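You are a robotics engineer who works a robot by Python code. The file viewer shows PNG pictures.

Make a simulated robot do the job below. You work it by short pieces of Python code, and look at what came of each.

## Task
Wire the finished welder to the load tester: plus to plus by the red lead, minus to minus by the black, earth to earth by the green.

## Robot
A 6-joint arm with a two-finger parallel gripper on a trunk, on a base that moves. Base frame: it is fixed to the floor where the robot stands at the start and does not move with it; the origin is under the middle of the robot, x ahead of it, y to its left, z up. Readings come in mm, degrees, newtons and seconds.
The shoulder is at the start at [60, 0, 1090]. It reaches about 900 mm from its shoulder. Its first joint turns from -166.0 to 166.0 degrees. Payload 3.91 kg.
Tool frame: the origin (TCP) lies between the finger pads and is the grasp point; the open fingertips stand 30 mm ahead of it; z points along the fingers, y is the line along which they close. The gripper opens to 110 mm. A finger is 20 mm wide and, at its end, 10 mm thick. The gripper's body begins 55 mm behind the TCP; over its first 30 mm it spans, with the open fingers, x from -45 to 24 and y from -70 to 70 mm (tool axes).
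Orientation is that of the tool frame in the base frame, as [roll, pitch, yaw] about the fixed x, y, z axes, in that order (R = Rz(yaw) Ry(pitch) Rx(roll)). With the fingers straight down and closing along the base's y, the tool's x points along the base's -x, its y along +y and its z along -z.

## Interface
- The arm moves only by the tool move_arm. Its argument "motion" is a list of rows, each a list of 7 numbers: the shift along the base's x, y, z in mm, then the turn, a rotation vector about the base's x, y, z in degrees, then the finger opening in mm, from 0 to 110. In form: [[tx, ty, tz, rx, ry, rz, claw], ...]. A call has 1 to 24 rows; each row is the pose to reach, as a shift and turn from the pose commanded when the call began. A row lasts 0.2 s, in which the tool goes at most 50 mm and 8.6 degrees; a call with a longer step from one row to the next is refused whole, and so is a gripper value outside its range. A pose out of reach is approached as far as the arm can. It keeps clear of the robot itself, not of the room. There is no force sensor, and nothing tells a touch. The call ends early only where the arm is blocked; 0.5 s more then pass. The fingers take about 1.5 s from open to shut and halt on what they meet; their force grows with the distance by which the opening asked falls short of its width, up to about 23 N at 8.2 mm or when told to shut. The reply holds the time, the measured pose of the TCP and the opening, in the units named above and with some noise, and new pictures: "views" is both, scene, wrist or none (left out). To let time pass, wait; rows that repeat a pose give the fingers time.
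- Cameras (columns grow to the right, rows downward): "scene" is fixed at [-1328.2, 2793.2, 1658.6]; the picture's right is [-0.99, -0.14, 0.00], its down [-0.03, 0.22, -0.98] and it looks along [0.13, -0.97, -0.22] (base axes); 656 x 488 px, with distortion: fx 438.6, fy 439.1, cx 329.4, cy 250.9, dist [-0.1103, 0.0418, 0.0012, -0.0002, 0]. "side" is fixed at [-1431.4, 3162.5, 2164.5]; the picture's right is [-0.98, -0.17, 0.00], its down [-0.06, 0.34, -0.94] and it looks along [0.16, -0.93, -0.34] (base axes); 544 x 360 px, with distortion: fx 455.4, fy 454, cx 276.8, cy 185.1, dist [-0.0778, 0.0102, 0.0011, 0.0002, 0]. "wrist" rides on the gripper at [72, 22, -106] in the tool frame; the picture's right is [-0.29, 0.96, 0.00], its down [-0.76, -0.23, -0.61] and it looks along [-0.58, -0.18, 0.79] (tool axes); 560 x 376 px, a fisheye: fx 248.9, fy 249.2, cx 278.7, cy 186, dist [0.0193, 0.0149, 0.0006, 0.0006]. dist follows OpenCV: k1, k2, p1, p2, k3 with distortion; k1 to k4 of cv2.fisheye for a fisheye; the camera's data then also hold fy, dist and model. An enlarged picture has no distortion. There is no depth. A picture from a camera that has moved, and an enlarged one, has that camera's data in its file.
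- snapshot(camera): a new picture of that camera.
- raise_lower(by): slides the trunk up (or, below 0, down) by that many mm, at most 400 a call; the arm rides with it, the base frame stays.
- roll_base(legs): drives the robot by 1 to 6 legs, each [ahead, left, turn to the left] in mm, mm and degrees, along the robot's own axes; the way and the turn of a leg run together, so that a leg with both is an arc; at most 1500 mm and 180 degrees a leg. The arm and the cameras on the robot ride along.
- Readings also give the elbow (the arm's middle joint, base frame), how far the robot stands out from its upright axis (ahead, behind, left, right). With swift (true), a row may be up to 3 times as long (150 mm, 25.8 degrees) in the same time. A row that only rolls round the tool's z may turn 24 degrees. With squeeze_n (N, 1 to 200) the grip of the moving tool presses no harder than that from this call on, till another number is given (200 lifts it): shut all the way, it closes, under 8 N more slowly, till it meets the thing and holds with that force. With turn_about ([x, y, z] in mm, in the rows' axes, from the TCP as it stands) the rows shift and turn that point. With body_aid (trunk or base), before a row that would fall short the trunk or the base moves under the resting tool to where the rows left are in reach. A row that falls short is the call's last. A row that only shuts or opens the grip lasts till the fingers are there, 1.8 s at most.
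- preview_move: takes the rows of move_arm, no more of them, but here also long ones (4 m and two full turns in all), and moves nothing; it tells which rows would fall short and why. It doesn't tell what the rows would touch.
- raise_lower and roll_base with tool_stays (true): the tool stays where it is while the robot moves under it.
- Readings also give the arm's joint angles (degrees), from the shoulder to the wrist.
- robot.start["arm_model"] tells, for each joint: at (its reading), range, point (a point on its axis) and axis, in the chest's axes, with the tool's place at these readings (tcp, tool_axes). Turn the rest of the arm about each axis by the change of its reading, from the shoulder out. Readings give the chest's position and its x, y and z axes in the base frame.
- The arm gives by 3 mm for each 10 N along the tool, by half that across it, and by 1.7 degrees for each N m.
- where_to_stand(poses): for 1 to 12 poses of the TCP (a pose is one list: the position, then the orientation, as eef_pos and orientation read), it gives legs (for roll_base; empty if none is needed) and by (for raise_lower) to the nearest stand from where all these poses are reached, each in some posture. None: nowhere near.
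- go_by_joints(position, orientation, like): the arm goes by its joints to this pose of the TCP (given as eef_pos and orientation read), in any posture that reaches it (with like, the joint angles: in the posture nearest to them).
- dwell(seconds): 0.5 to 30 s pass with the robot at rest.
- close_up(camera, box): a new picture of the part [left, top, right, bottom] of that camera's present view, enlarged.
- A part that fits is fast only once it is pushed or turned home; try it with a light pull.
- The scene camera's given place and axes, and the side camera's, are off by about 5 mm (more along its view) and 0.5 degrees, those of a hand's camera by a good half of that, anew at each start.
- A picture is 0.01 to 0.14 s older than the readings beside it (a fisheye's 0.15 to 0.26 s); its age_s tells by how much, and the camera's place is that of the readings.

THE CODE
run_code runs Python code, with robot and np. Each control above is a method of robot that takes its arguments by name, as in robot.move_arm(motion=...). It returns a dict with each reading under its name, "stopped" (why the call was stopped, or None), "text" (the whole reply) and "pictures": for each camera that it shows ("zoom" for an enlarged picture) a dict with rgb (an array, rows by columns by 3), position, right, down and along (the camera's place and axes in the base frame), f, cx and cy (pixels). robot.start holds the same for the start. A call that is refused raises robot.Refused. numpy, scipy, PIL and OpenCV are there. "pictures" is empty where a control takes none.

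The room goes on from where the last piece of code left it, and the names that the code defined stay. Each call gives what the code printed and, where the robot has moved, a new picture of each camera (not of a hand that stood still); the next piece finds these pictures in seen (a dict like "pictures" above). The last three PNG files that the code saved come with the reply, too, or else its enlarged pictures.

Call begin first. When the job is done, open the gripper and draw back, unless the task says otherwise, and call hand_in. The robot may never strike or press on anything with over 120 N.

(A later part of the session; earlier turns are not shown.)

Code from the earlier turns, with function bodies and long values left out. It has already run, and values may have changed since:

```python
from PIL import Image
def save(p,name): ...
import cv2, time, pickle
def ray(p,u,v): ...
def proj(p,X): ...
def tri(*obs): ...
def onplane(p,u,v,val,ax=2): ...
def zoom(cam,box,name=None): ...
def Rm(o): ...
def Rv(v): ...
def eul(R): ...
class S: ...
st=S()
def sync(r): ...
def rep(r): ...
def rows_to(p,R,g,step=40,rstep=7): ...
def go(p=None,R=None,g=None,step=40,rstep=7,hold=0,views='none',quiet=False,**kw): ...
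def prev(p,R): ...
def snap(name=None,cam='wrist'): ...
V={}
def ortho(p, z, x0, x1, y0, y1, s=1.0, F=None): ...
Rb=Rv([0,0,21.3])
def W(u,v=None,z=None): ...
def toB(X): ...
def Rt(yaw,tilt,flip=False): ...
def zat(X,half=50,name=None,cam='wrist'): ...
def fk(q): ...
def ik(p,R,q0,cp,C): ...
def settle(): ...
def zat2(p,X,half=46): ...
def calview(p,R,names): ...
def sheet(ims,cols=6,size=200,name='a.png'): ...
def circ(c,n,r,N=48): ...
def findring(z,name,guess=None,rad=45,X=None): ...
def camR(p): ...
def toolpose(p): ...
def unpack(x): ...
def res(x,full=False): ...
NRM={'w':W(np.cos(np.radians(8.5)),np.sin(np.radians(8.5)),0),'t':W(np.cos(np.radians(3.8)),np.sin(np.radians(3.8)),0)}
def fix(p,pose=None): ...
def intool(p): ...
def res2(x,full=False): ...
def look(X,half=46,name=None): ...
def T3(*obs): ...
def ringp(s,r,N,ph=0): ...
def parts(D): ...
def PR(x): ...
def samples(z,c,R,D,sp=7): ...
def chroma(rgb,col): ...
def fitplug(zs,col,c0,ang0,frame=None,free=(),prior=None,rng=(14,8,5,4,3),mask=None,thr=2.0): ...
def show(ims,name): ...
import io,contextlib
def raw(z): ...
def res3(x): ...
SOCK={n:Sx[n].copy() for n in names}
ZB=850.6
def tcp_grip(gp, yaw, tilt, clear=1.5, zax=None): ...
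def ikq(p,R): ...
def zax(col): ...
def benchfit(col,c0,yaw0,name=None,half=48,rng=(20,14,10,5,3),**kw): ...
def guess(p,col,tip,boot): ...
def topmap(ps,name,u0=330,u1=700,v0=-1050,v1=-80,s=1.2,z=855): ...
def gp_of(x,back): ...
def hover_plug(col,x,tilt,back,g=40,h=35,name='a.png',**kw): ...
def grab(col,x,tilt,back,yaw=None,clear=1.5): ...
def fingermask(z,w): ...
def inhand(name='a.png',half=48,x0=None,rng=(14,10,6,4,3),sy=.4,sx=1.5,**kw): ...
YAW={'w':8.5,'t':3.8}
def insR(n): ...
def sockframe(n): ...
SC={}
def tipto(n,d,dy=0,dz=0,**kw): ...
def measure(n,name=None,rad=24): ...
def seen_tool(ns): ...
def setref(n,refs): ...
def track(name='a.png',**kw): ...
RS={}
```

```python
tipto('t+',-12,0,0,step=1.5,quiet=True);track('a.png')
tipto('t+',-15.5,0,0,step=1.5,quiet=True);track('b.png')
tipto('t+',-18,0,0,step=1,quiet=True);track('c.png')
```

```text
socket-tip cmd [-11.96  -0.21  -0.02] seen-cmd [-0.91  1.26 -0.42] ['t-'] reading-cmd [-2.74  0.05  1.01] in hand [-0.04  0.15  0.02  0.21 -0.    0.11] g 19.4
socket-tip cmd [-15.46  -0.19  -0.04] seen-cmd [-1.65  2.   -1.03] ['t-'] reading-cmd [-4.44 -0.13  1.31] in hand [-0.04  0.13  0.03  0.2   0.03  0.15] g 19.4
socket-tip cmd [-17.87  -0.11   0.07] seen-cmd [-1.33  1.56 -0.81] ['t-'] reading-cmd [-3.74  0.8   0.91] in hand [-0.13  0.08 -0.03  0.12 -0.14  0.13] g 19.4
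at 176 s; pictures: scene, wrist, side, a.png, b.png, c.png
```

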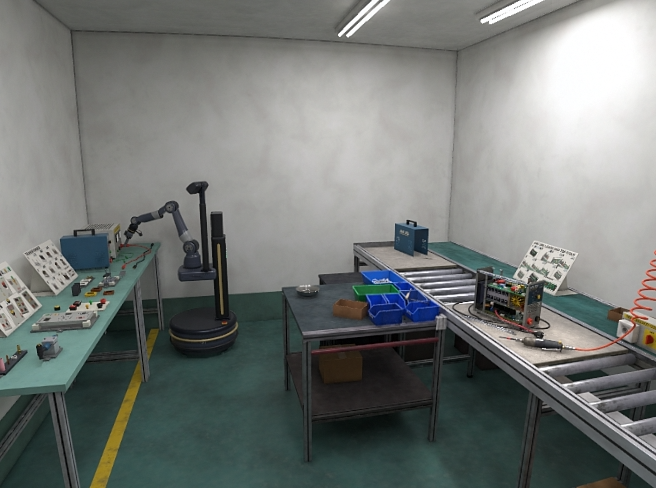

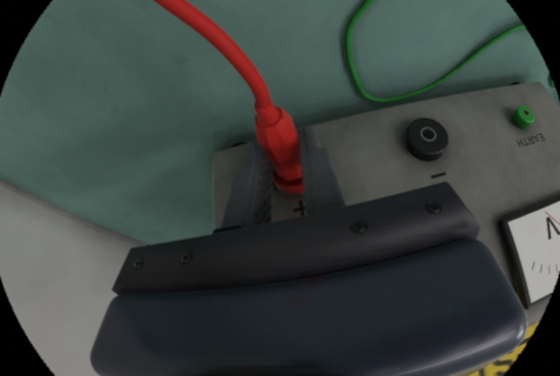

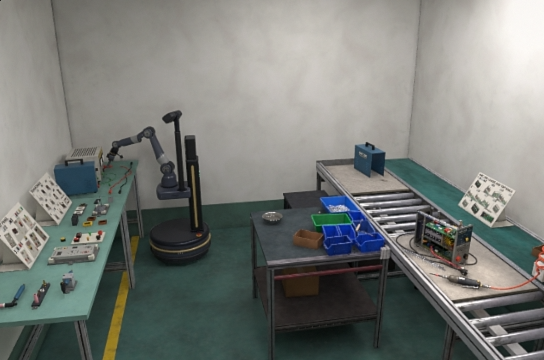

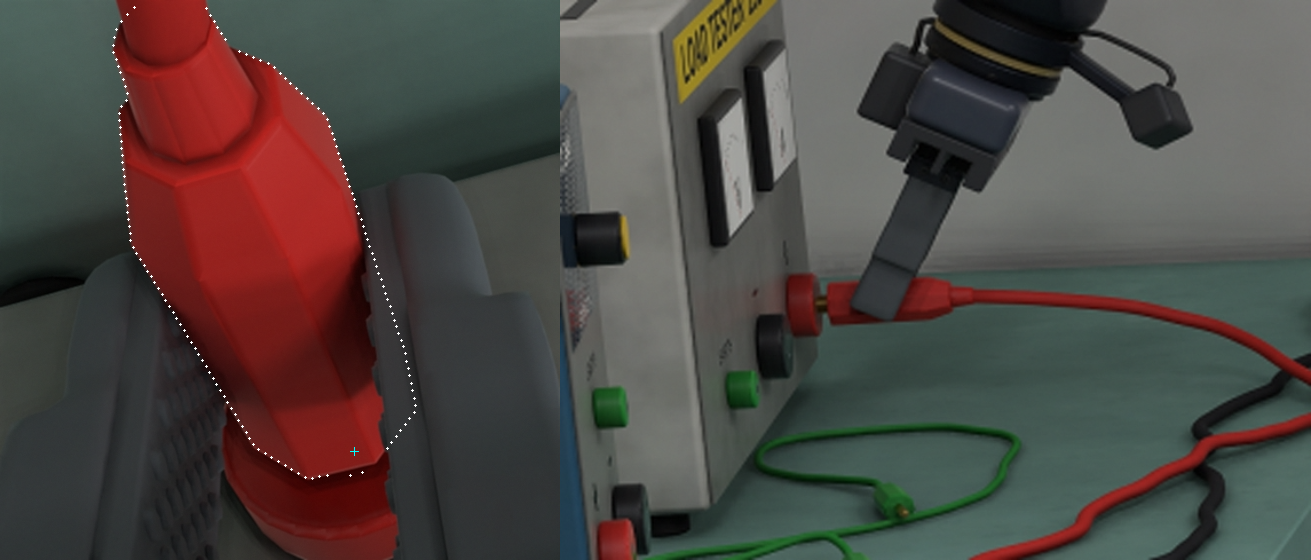

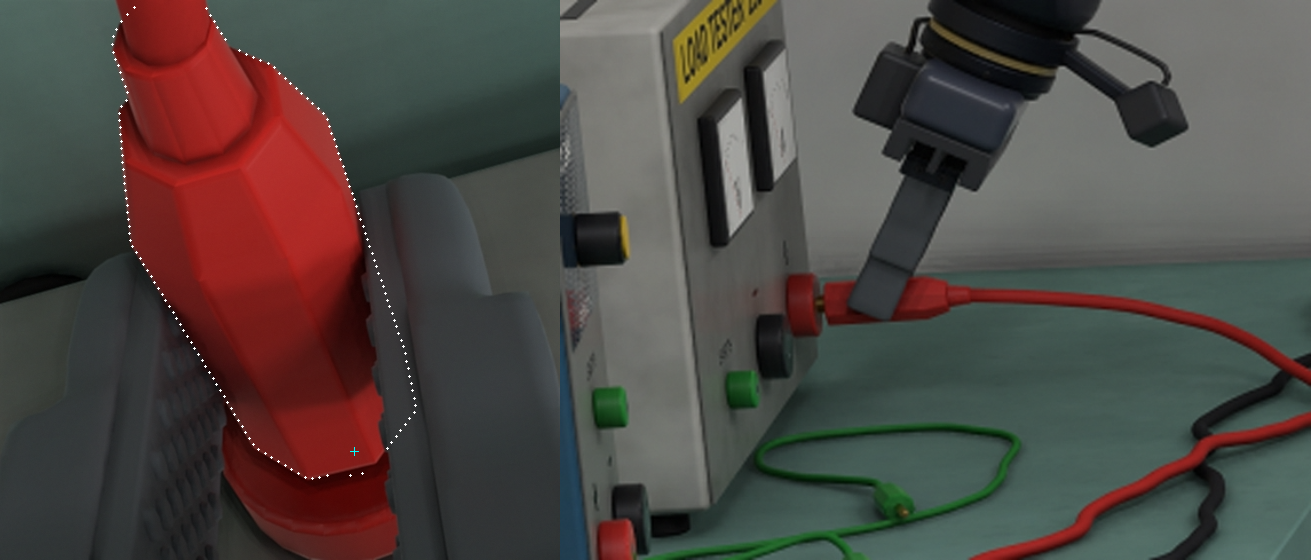

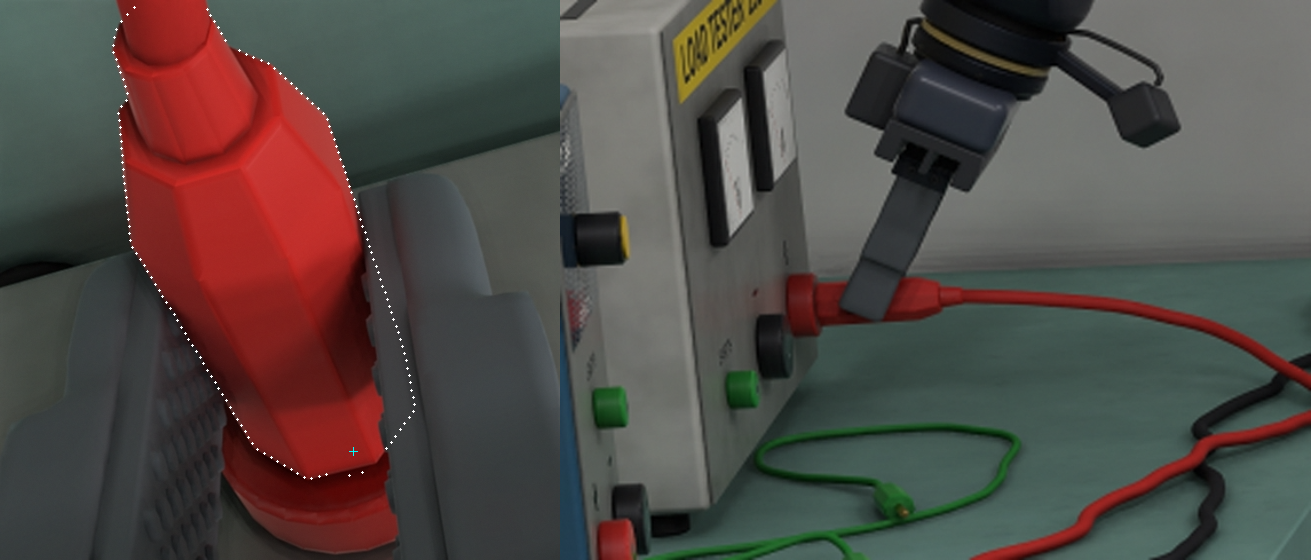

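```python
def xonly():
    n,RS=st.ref;F=sockframe(n);A_=0;b_=0
    for m,(o_,d_) in seen_tool(list(RS)).items():
        o_=st.p+st.R@o_;d_=st.R@d_;M=np.eye(3)-np.outer(d_,d_);A_+=F[:,0]@M@F[:,0];b_+=F[:,0]@M@(RS[m]-o_)
    dep=(F.T@(st.p+st.R@st.tip-SC[n]))[0]
    print('   depth cmd %.1f  lag %.1f  depth seen %.1f'%(dep,-b_/A_,dep+b_/A_))
xonly()
tipto('t+',-20,0,0,step=1,quiet=True);track('a.png');xonly()
tipto('t+',-14.5,0,0,step=1.5,quiet=True);track('b.png');xonly()
tipto('t+',-12.5,0,0,step=1,quiet=True);track('c.png');xonly()
```

```text
depth cmd 18.0  lag 3.4  depth seen 14.6
socket-tip cmd [-19.86  -0.12   0.16] seen-cmd [-1.87  2.02 -1.31] ['t-'] reading-cmd [-4.47 -0.02  1.11] in hand [-0.14  0.08 -0.1   0.14 -0.2   0.11] g 19.4
   depth cmd 20.0  lag 4.8  depth seen 15.2
socket-tip cmd [-14.37  -0.16   0.1 ] seen-cmd [0.25 0.06 0.5 ] ['t-'] reading-cmd [0.76 0.11 0.71] in hand [-0.13  0.11 -0.07  0.18 -0.13  0.16] g 19.4
   depth cmd 14.5  lag -0.7  depth seen 15.2
socket-tip cmd [-12.35  -0.17   0.07] seen-cmd [ 0.92 -0.65  0.98] ['t-'] reading-cmd [2.72 1.45 0.21] in hand [-0.15  0.12 -0.04  0.2  -0.12  0.16] g 19.4
   depth cmd 12.5  lag -2.4  depth seen 14.9
at 180 s; pictures: scene, wrist, side, a.png, b.png, c.png
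```

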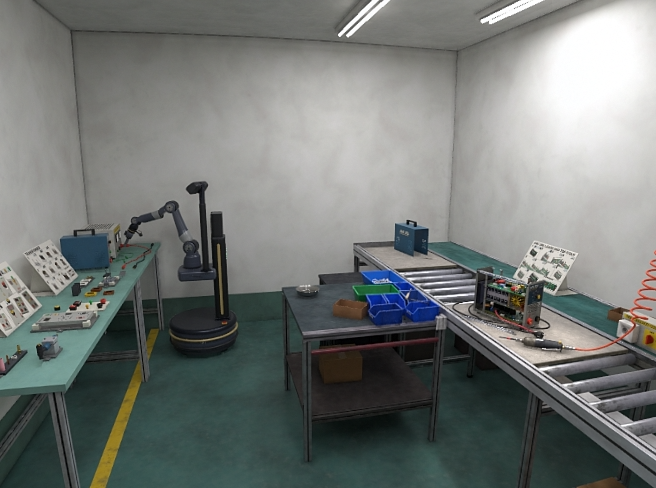

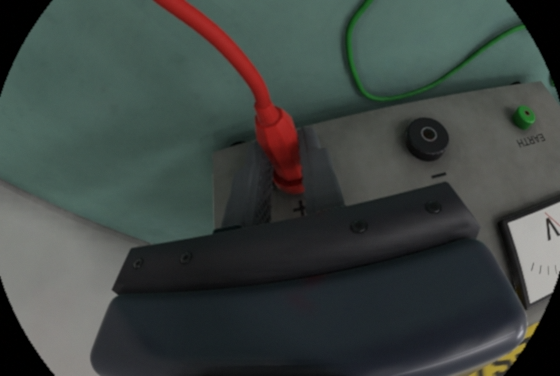

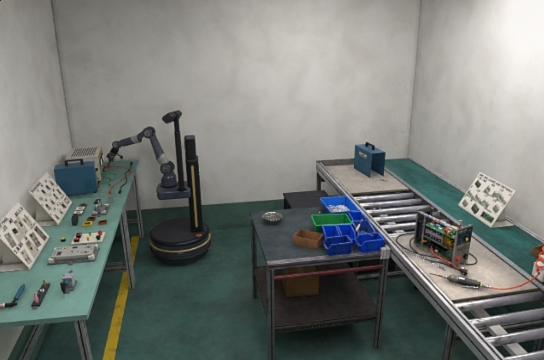

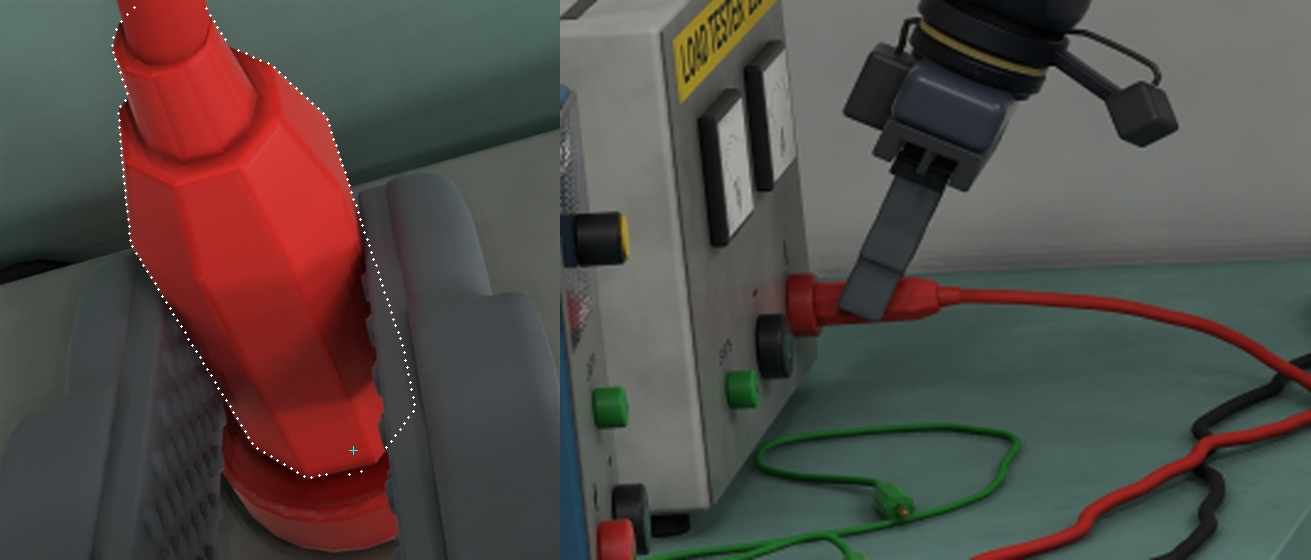

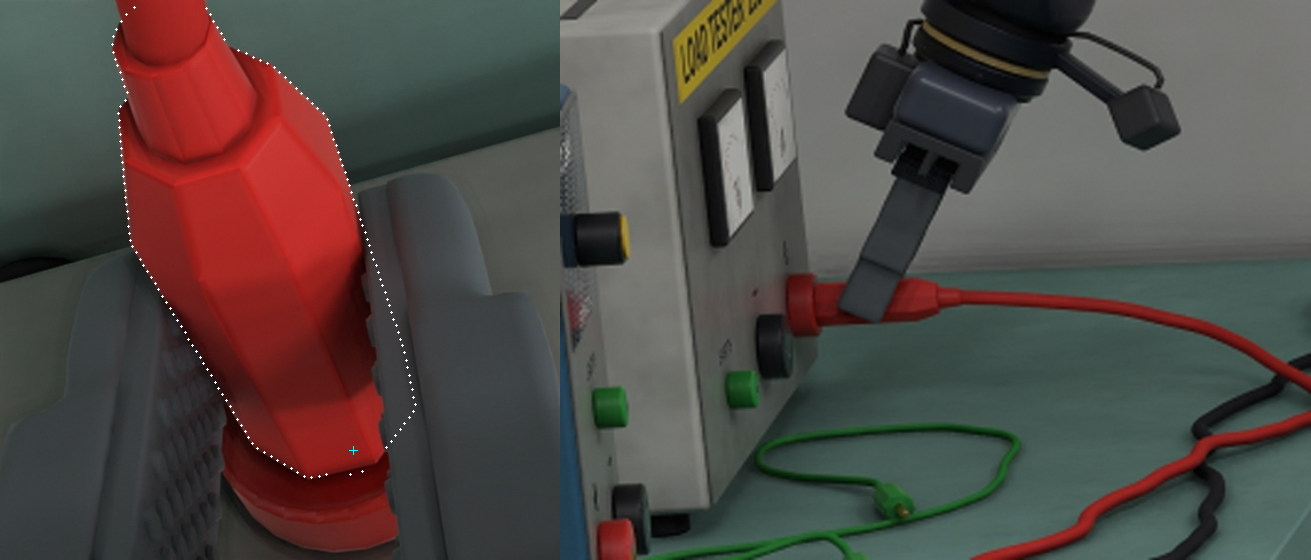

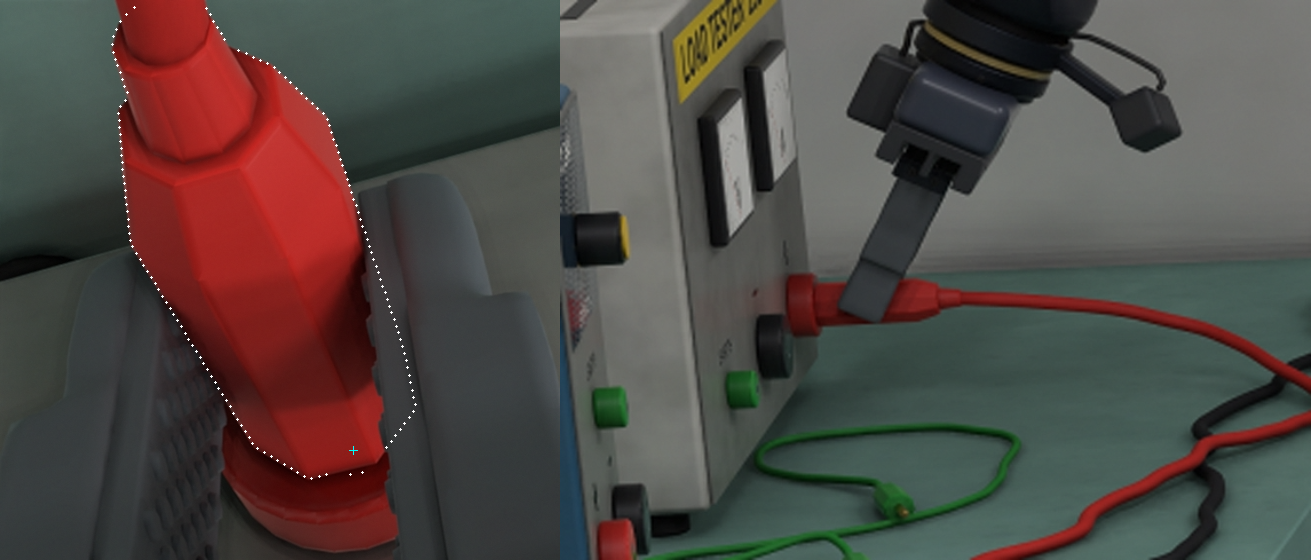

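```python
def letgo(n,dep,g=38):
    tipto(n,-dep-2.5,step=1.5,quiet=True);tipto(n,-dep,step=1.5,quiet=True)
    go(g=g,hold=1,quiet=True)
    go(st.p-st.R[:,2]*25+[0,0,10],step=8,quiet=True)
    go(st.p-st.R[:,2]*40+[0,0,10],step=20)
letgo('t+',15.2)
settle();zat(SOCK['t+']+W(-35,0,15),16,'a.png','scene')
go(W(450,-650,1150),Rt(0,0),g=110);settle()
topmap([fix(snap())],'b.png',u0=280)
zoom('side',[70,140,150,205],'c.png')
```

```text
t 185.1 pos [800.2, -488.1, 1004.9] ori [179.8, 28.1, -154.6] err [ 1.71 -0.39 -0.26] [0.19 0.01 0.14] g 38.5 J [15.7, 20.6, 0.0, 74.0, 11.0, 59.2, -23.7] stopped None
t 187.2 pos [655.2, -441.6, 1150.2] ori [-180.0, 0.4, -158.8] err [-0.17  0.54  0.2 ] [ 0.14 -0.37 -0.1 ] g 109.8 J [2.3, 16.3, 0.0, 50.3, 0.1, 113.1, -2.7] stopped None
at 188 s; pictures: scene, wrist, side, a.png, b.png, c.png
```

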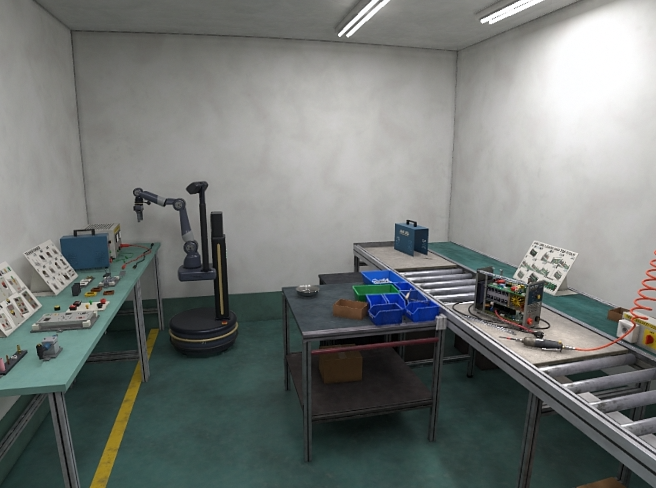

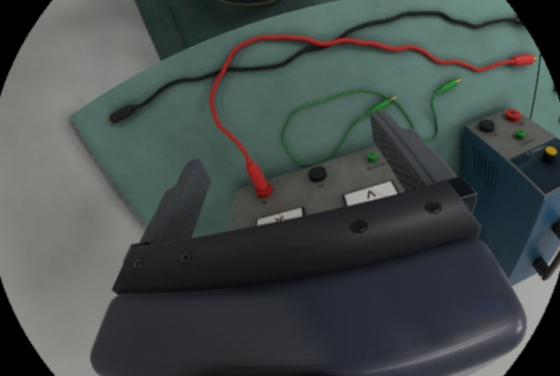

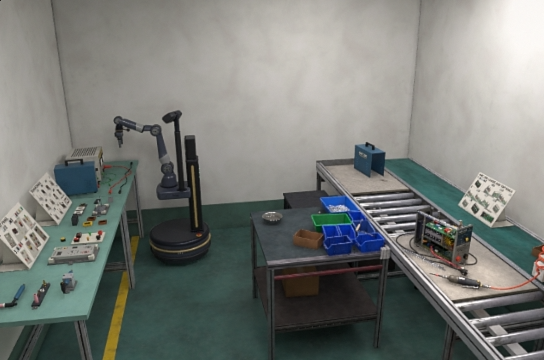

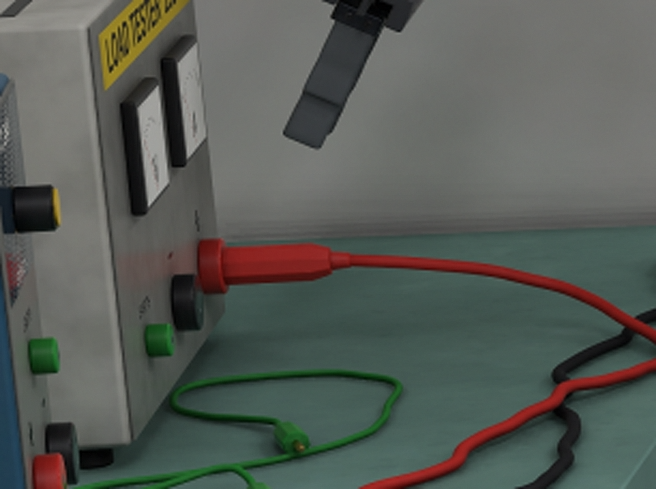

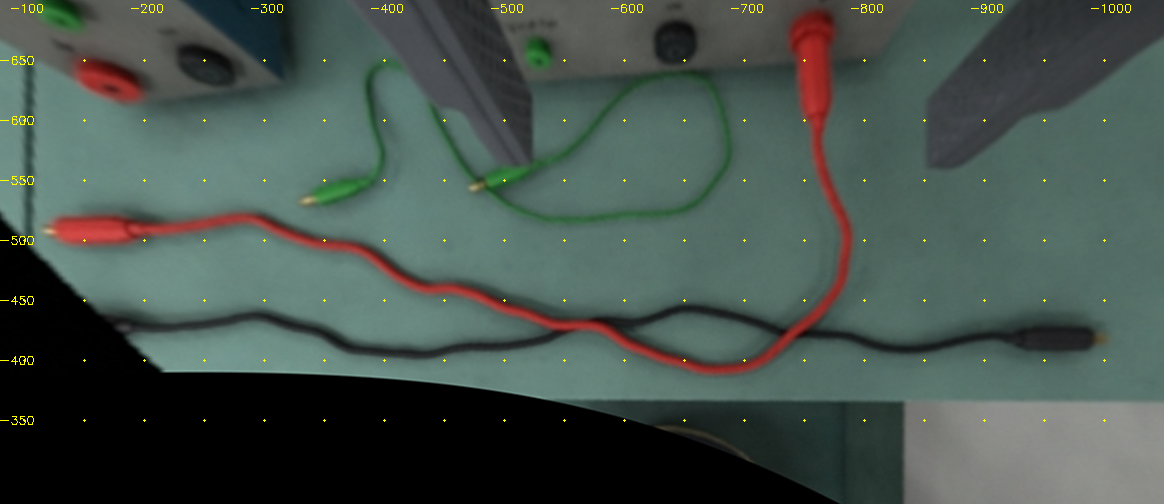

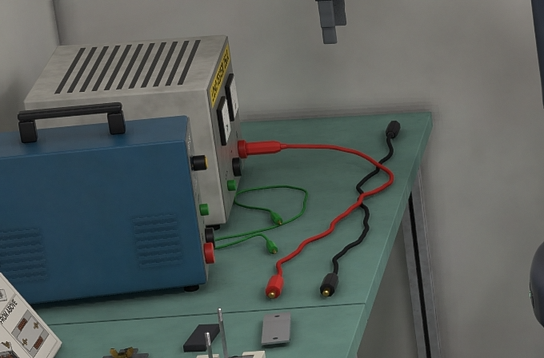

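```python
go(W(450,-600,1050),Rt(0,20),g=40,quiet=True)
r=robot.roll_base(legs=[[0,180,0]]); sync(r); print(toB(st.p),r['robot x, y, heading'])
go(W(480,-250,1000),Rt(70,28),quiet=True)
o=hover_plug('r',np.array([506.5,-143.1,860.6,89,0,0]),28,22,rng=(30,20,14,10,5,3))
```

```text
[ 452.78 -420.5  1048.5 ] [161.7, -419.1, 20.6]
t 195.5 pos [534.7, 19.6, 918.9] ori [179.9, 27.9, -69.5] err [-0.57 -0.29  0.62] [-0.12  0.05  0.25] g 40.6 J [-22.3, 31.5, 0.0, 73.4, 28.2, 66.5, -76.9] stopped None
fit r [ 504.92 -142.7   860.72   91.55    0.17    2.67] sd [0.03 0.11 0.05 0.06 0.17 0.48] n 146 med 0.36
at 196 s; pictures: scene, wrist, side, a.png
```

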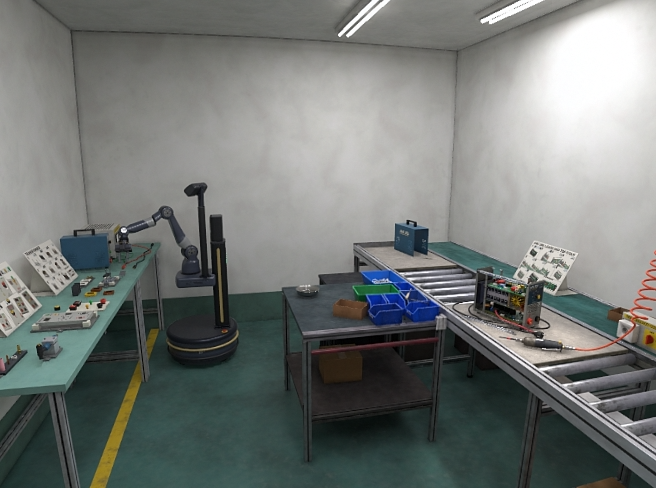

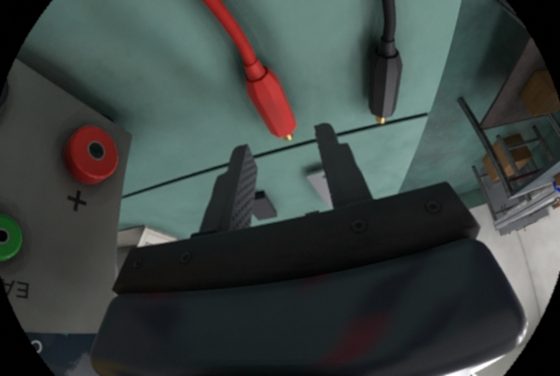

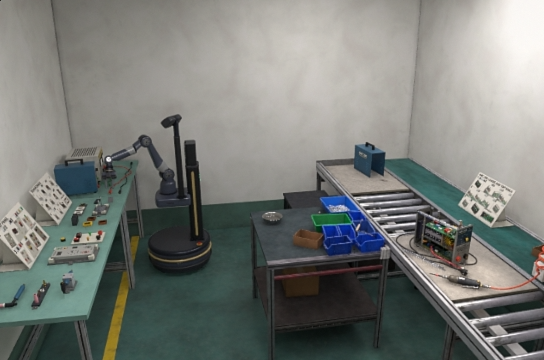

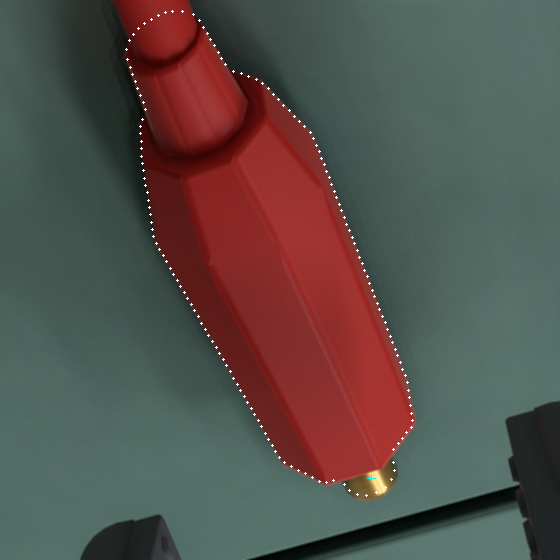

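```python
grab('r',o[0],28,22)
go(st.p+[0,0,35],step=10,quiet=True);settle();o=inhand('a.png')
p0=st.p.copy()
go(p0+W(5,75,0),step=8);settle()
zoom('side',[70,140,150,205],'c.png')
```

```text
t 198.0 pos [534.9, 22.0, 882.9] ori [179.7, 28.1, -67.1] err [-0.11  1.77 -0.38] [-0.01  0.28  0.19] g 40.6 J [-22.0, 34.4, 0.0, 75.7, 30.0, 63.1, -82.3] stopped None
t 198.9 pos [534.5, 21.9, 883.0] ori [179.7, 28.2, -67.2] err [-0.51  1.67 -0.28] [0.08 0.32 0.09] g 19.4 J [-22.0, 34.4, 0.0, 75.8, 30.0, 63.2, -82.3] stopped None
expected in hand [ 32.81   0.   -22.63]
fit r [ 31.91   0.36 -23.25   0.29   0.2    0.18] sd [0.15 0.06 0.1  0.07 0.14 0.36] n 108 med 0.25
tip in H [ 47.21   0.44 -23.19]
t 203.2 pos [512.2, 94.4, 919.3] ori [179.7, 28.1, -67.2] err [-0.22  2.48  1.02] [-0.01  0.28  0.09] g 19.4 J [-29.5, 37.8, 0.0, 63.8, 27.1, 67.2, -70.8] stopped None
at 204 s; pictures: scene, wrist, side, a.png, c.png
```

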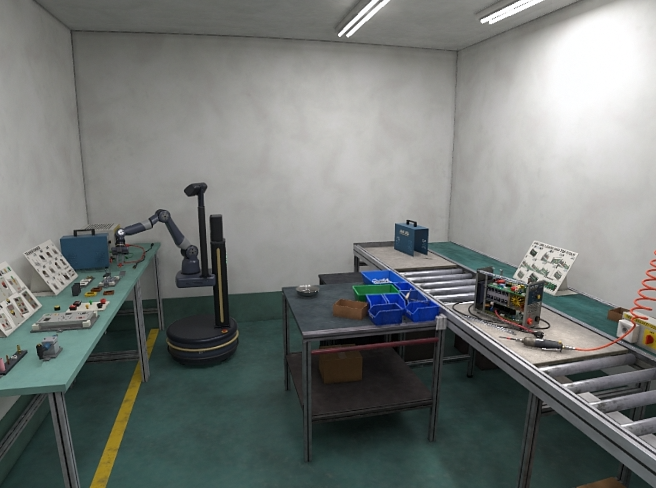

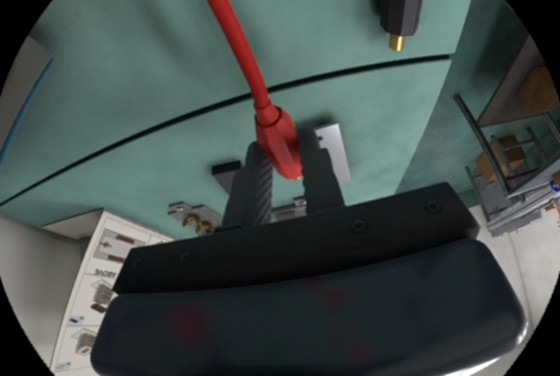

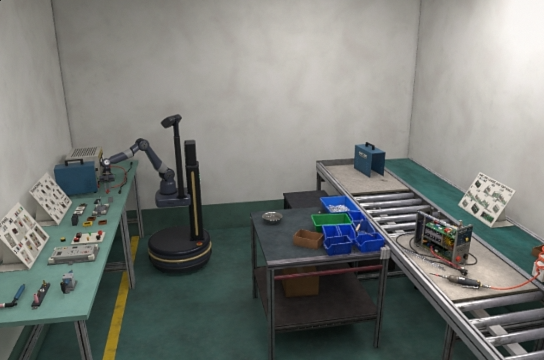

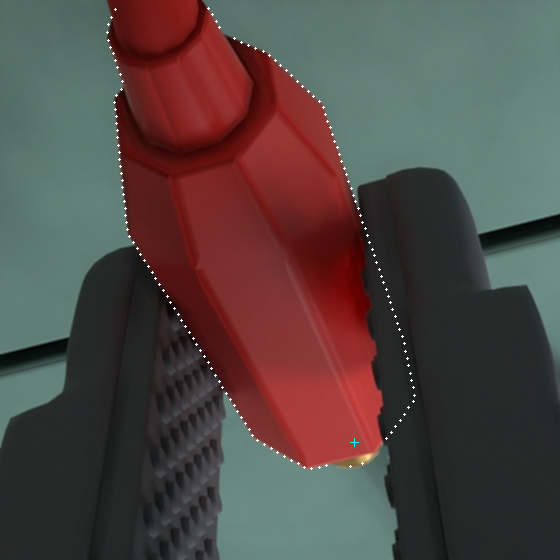

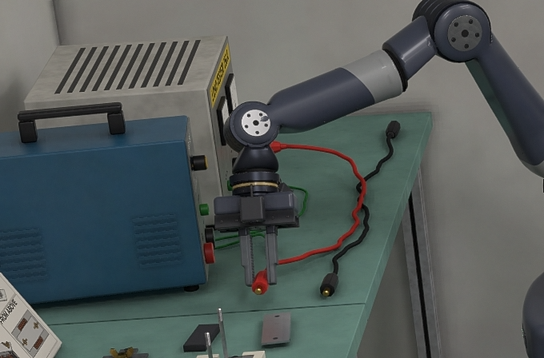

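```python
print(toB(onplane(fix(snap()),300,210,ZB+5)))
go(p0+W(10,105,0),step=6);settle()
zoom('side',[85,145,145,200],'c.png')
```

```text
[530.93 142.57 855.6 ]
t 205.3 pos [506.8, 121.8, 916.4] ori [179.7, 28.1, -67.2] err [ 0.62  0.11 -1.88] [-0.01  0.28  0.09] g 19.4 J [-31.9, 41.0, 0.0, 58.8, 26.4, 67.8, -67.5] stopped None
at 206 s; pictures: scene, wrist, side, c.png
```

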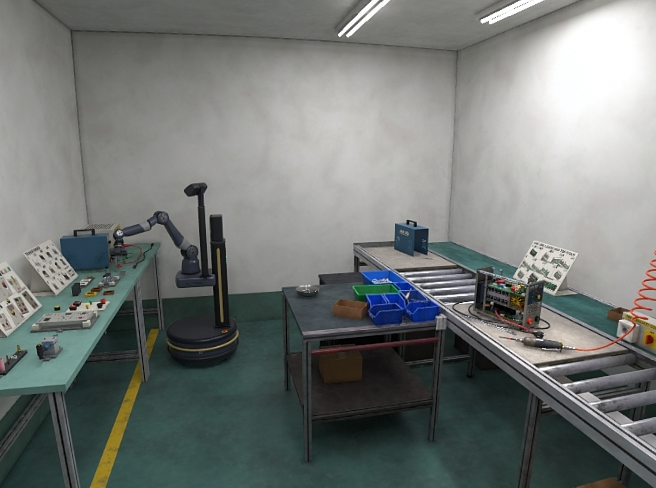

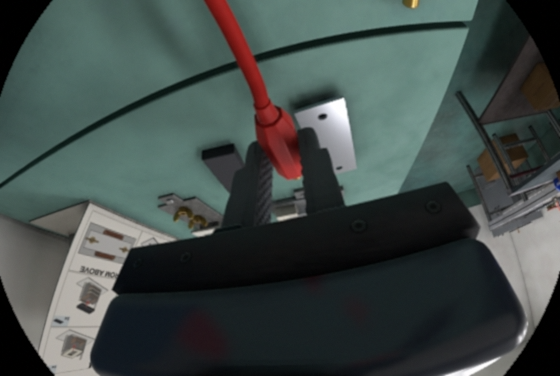

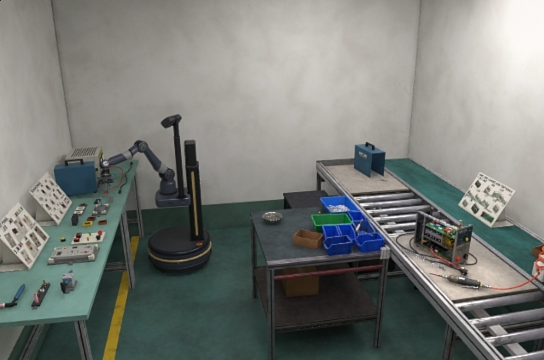

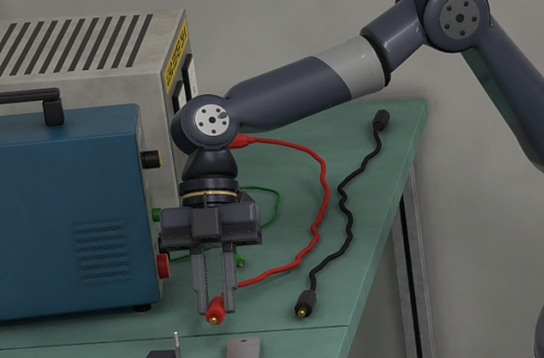

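```python
go(W(520,-140,925),Rt(40,28),step=10,quiet=True)
tipto('w+',35,6,0,step=10);settle()
o=inhand('a.png',x0=st.x)
im=setref('w+',['w-']);Image.fromarray(im).save('b.png')
zoom('side',[85,145,145,200],'c.png')
```

```text
t 210.4 pos [565.0, -23.3, 921.8] ori [-179.8, 27.8, -150.1] err [-0.89  2.15 -0.57] [-0.15 -0.09  0.3 ] g 19.4 J [-30.1, 22.6, 0.0, 85.9, -13.6, 46.2, 28.4] stopped None
fit r [ 31.71   0.4  -23.46   0.51  -0.15   0.3 ] sd [0.15 0.07 0.12 0.08 0.17 0.36] n 108 med 0.29
tip in H [ 47.01   0.53 -23.5 ]
w+ q 62 r 5.36 by readings [ 0.   -0.81 -0.24] by command [-0.21 -1.18 -0.72] socket-tip [34.98 -7.28 -0.41]
at 211 s; pictures: scene, wrist, side, a.png, b.png, c.png
```

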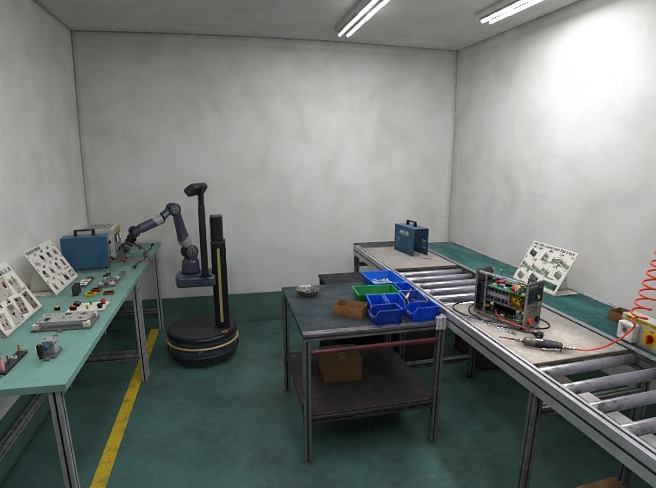

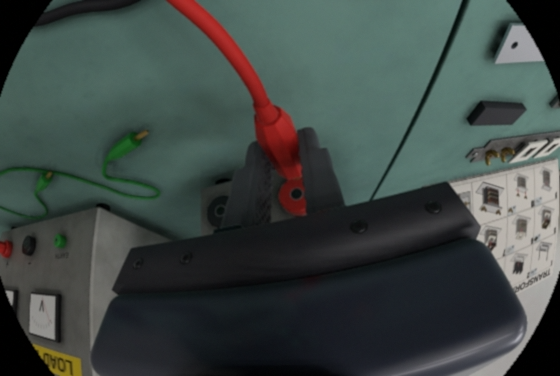

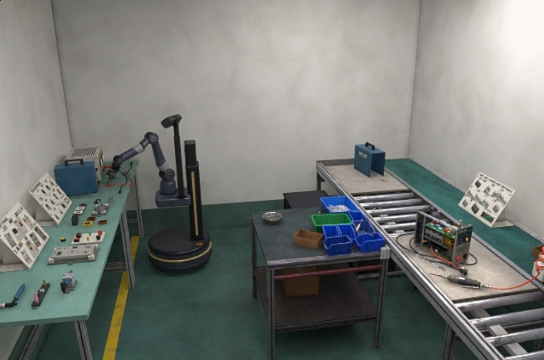

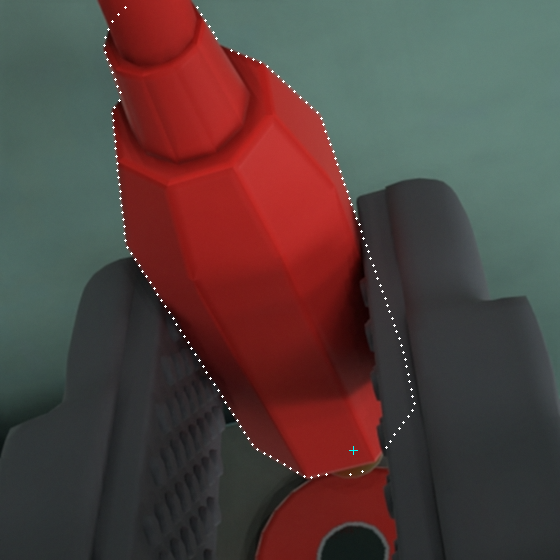

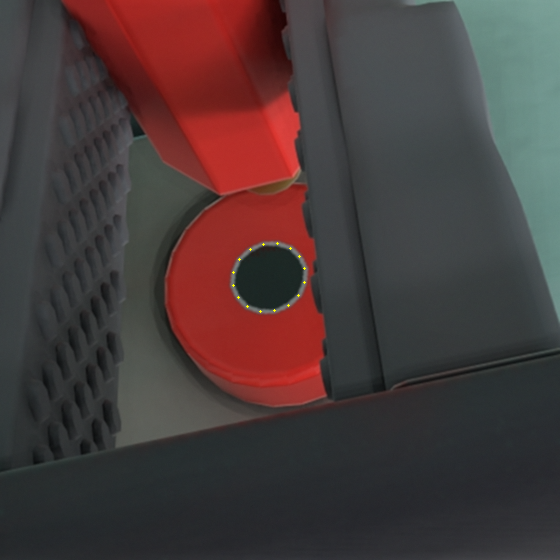

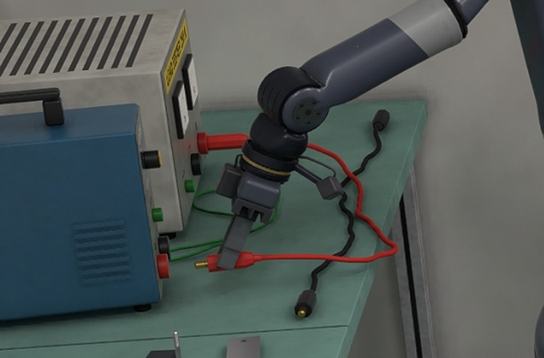

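```python
tipto('w+',18,1.5,0,step=6,quiet=True);settle();Xc,im=measure('w+','c.png');
SC['w+']=(SC['w+']+Xc)/2
tipto('w+',4,0,0,step=4,quiet=True);track('b.png');xonly()
```

```text
w+ q 39 r 5.32 by readings [-0.   -0.88 -0.7 ] by command [ 0.16 -0.99 -0.73] socket-tip [18.37 -1.31 -0.02]
socket-tip cmd [ 4.16 -0.12 -0.13] seen-cmd [0.1  0.03 0.16] ['w-'] reading-cmd [1.04 0.8  1.33] in hand [-0.16  0.11  0.14  0.04 -0.06 -0.  ] g 19.4
   depth cmd -4.0  lag -0.3  depth seen -3.7
at 214 s; pictures: scene, wrist, side, c.png, b.png
```

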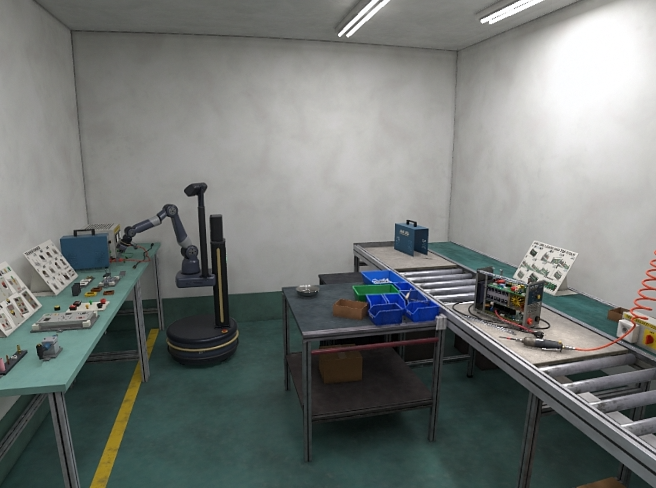

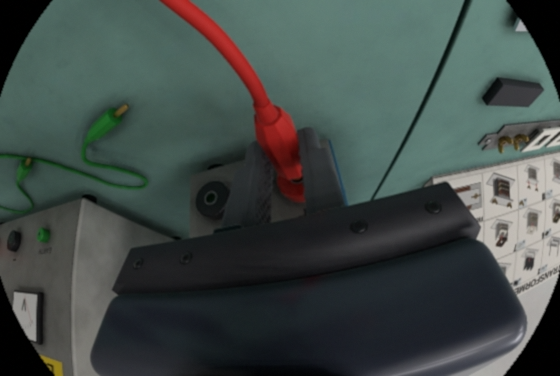

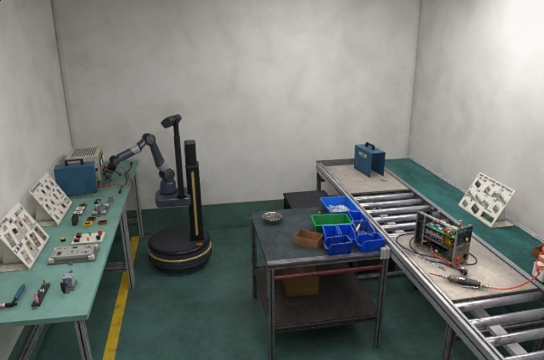

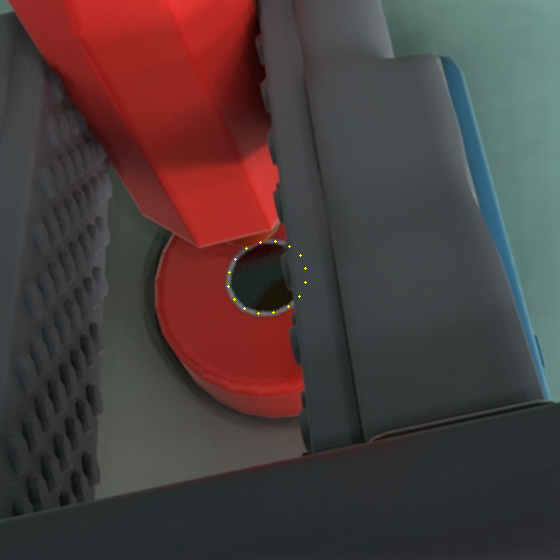

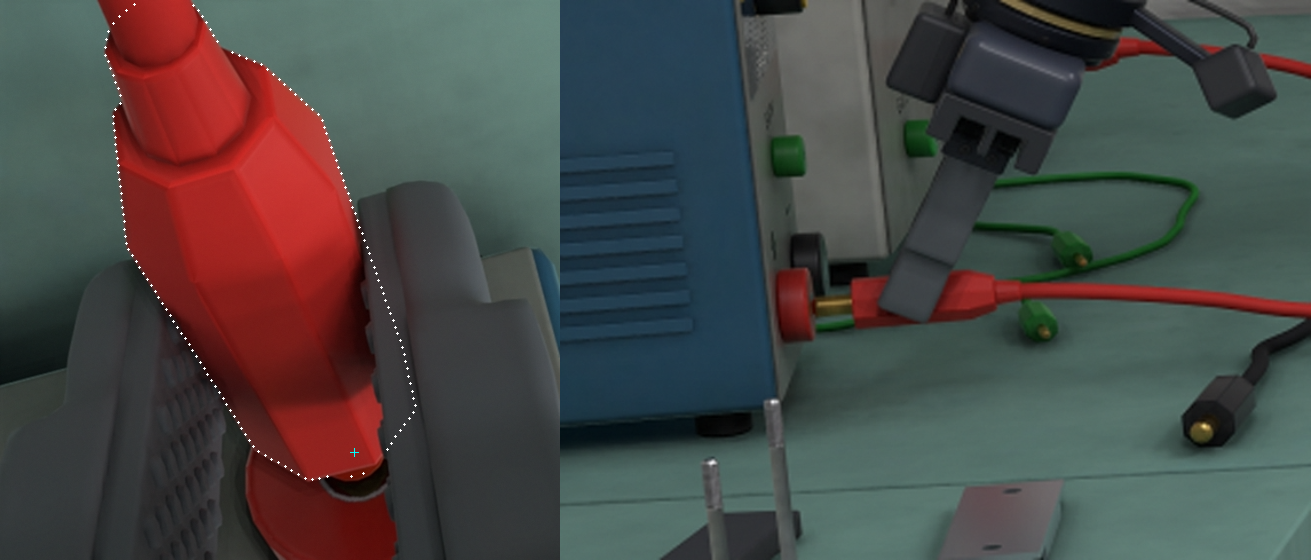

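```python
tipto('w+',-7,0,0,step=1.5,quiet=True);track('a.png');xonly()
tipto('w+',-15,0,0,step=1.5,quiet=True);track('b.png');xonly()
tipto('w+',-19,0,0,step=1,quiet=True);track('c.png');xonly()
```

```text
socket-tip cmd [-6.85 -0.27 -0.16] seen-cmd [ 0.13 -0.47  0.75] ['w-'] reading-cmd [-0.38  0.61  1.03] in hand [-0.16  0.22  0.16  0.18  0.    0.03] g 19.4
   depth cmd 7.0  lag -0.3  depth seen 7.3
socket-tip cmd [-14.85  -0.22  -0.28] seen-cmd [-1.91 -2.35 -0.83] ['w-'] reading-cmd [-5.89  0.34  2.33] in hand [-0.15  0.19  0.24  0.13  0.14 -0.01] g 19.4
   depth cmd 15.0  lag 4.7  depth seen 10.3
socket-tip cmd [-18.72  -0.03  -0.26] seen-cmd [-2.03 -2.31 -1.01] ['w-'] reading-cmd [-5.4   2.14  2.03] in hand [-0.28  0.05  0.22 -0.09  0.14  0.08] g 19.4
   depth cmd 19.0  lag 4.8  depth seen 14.2
at 220 s; pictures: scene, wrist, side, a.png, b.png, c.png
```

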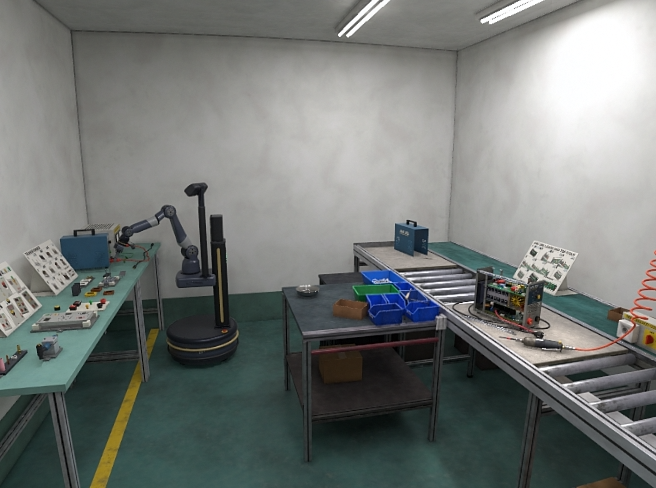

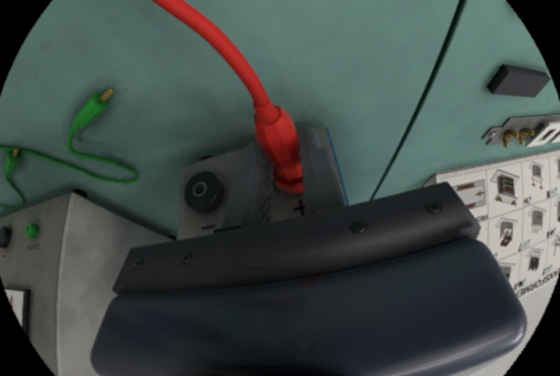

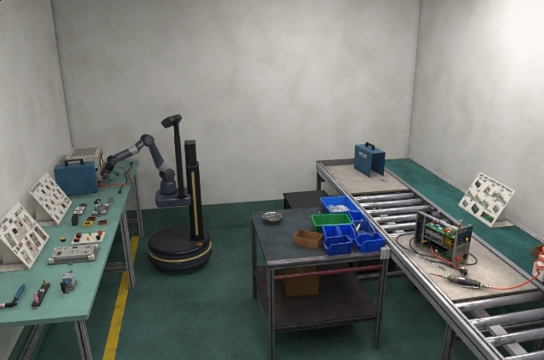

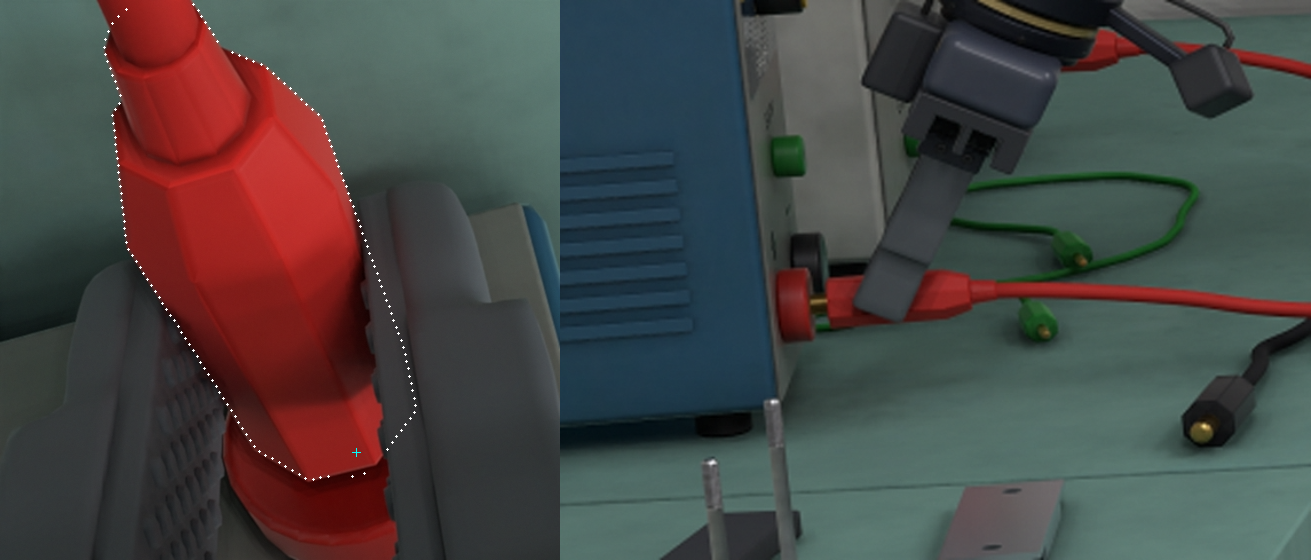

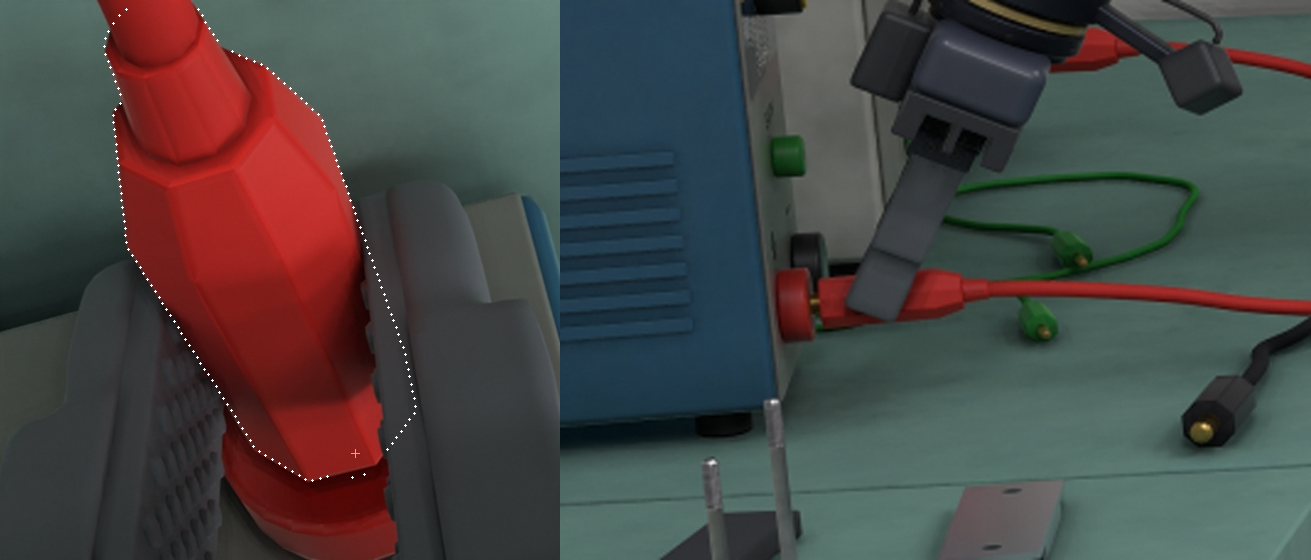

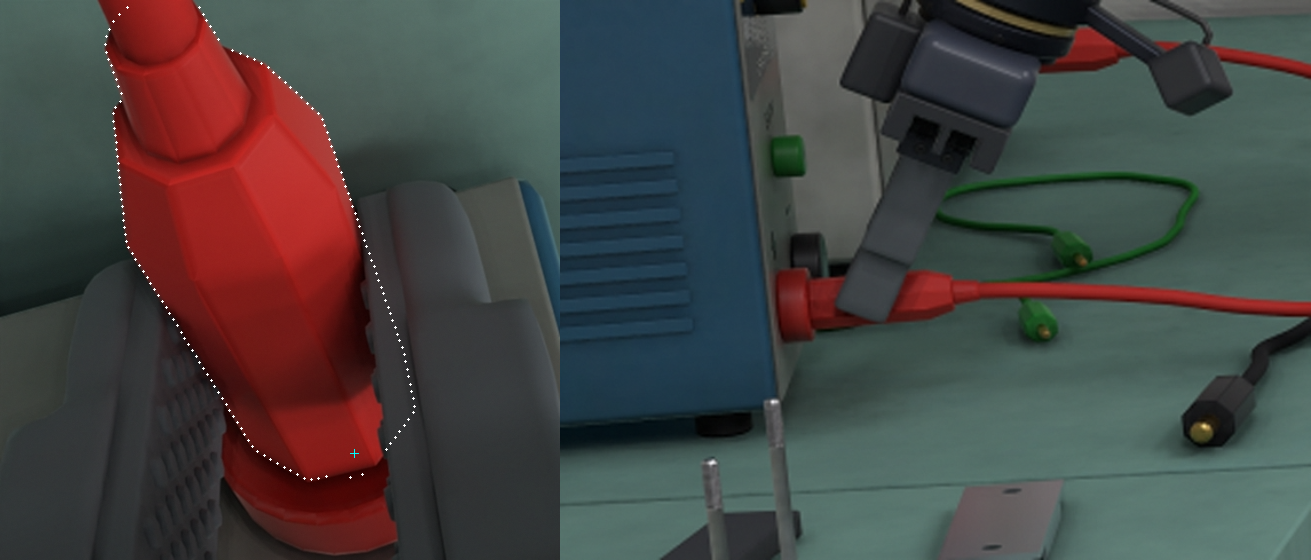

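```python
tipto('w+',-21,0,0,step=1,quiet=True);track('a.png');xonly()
tipto('w+',-15,0,0,step=1.5,quiet=True);track('b.png');xonly()
tipto('w+',-12.5,0,0,step=1,quiet=True);track('c.png');xonly()
```

```text
socket-tip cmd [-20.58   0.02  -0.81] seen-cmd [-2.91 -2.88 -1.91] ['w-'] reading-cmd [-6.99  2.25  1.93] in hand [-0.42  0.02  0.57 -0.18  0.92  0.06] g 19.4
   depth cmd 21.0  lag 6.9  depth seen 14.1
socket-tip cmd [-14.58   0.03  -0.89] seen-cmd [-0.45 -0.69 -0.03] ['w-'] reading-cmd [-1.35  2.23  1.53] in hand [-0.42  0.02  0.63 -0.18  0.99  0.05] g 19.4
   depth cmd 15.0  lag 1.1  depth seen 13.9
socket-tip cmd [-12.08   0.01  -0.91] seen-cmd [0.55 0.26 0.69] ['w-'] reading-cmd [0.63 0.92 1.63] in hand [-0.41  0.03  0.64 -0.16  1.01  0.06] g 19.4
   depth cmd 12.5  lag -1.3  depth seen 13.8
at 225 s; pictures: scene, wrist, side, a.png, b.png, c.png
```

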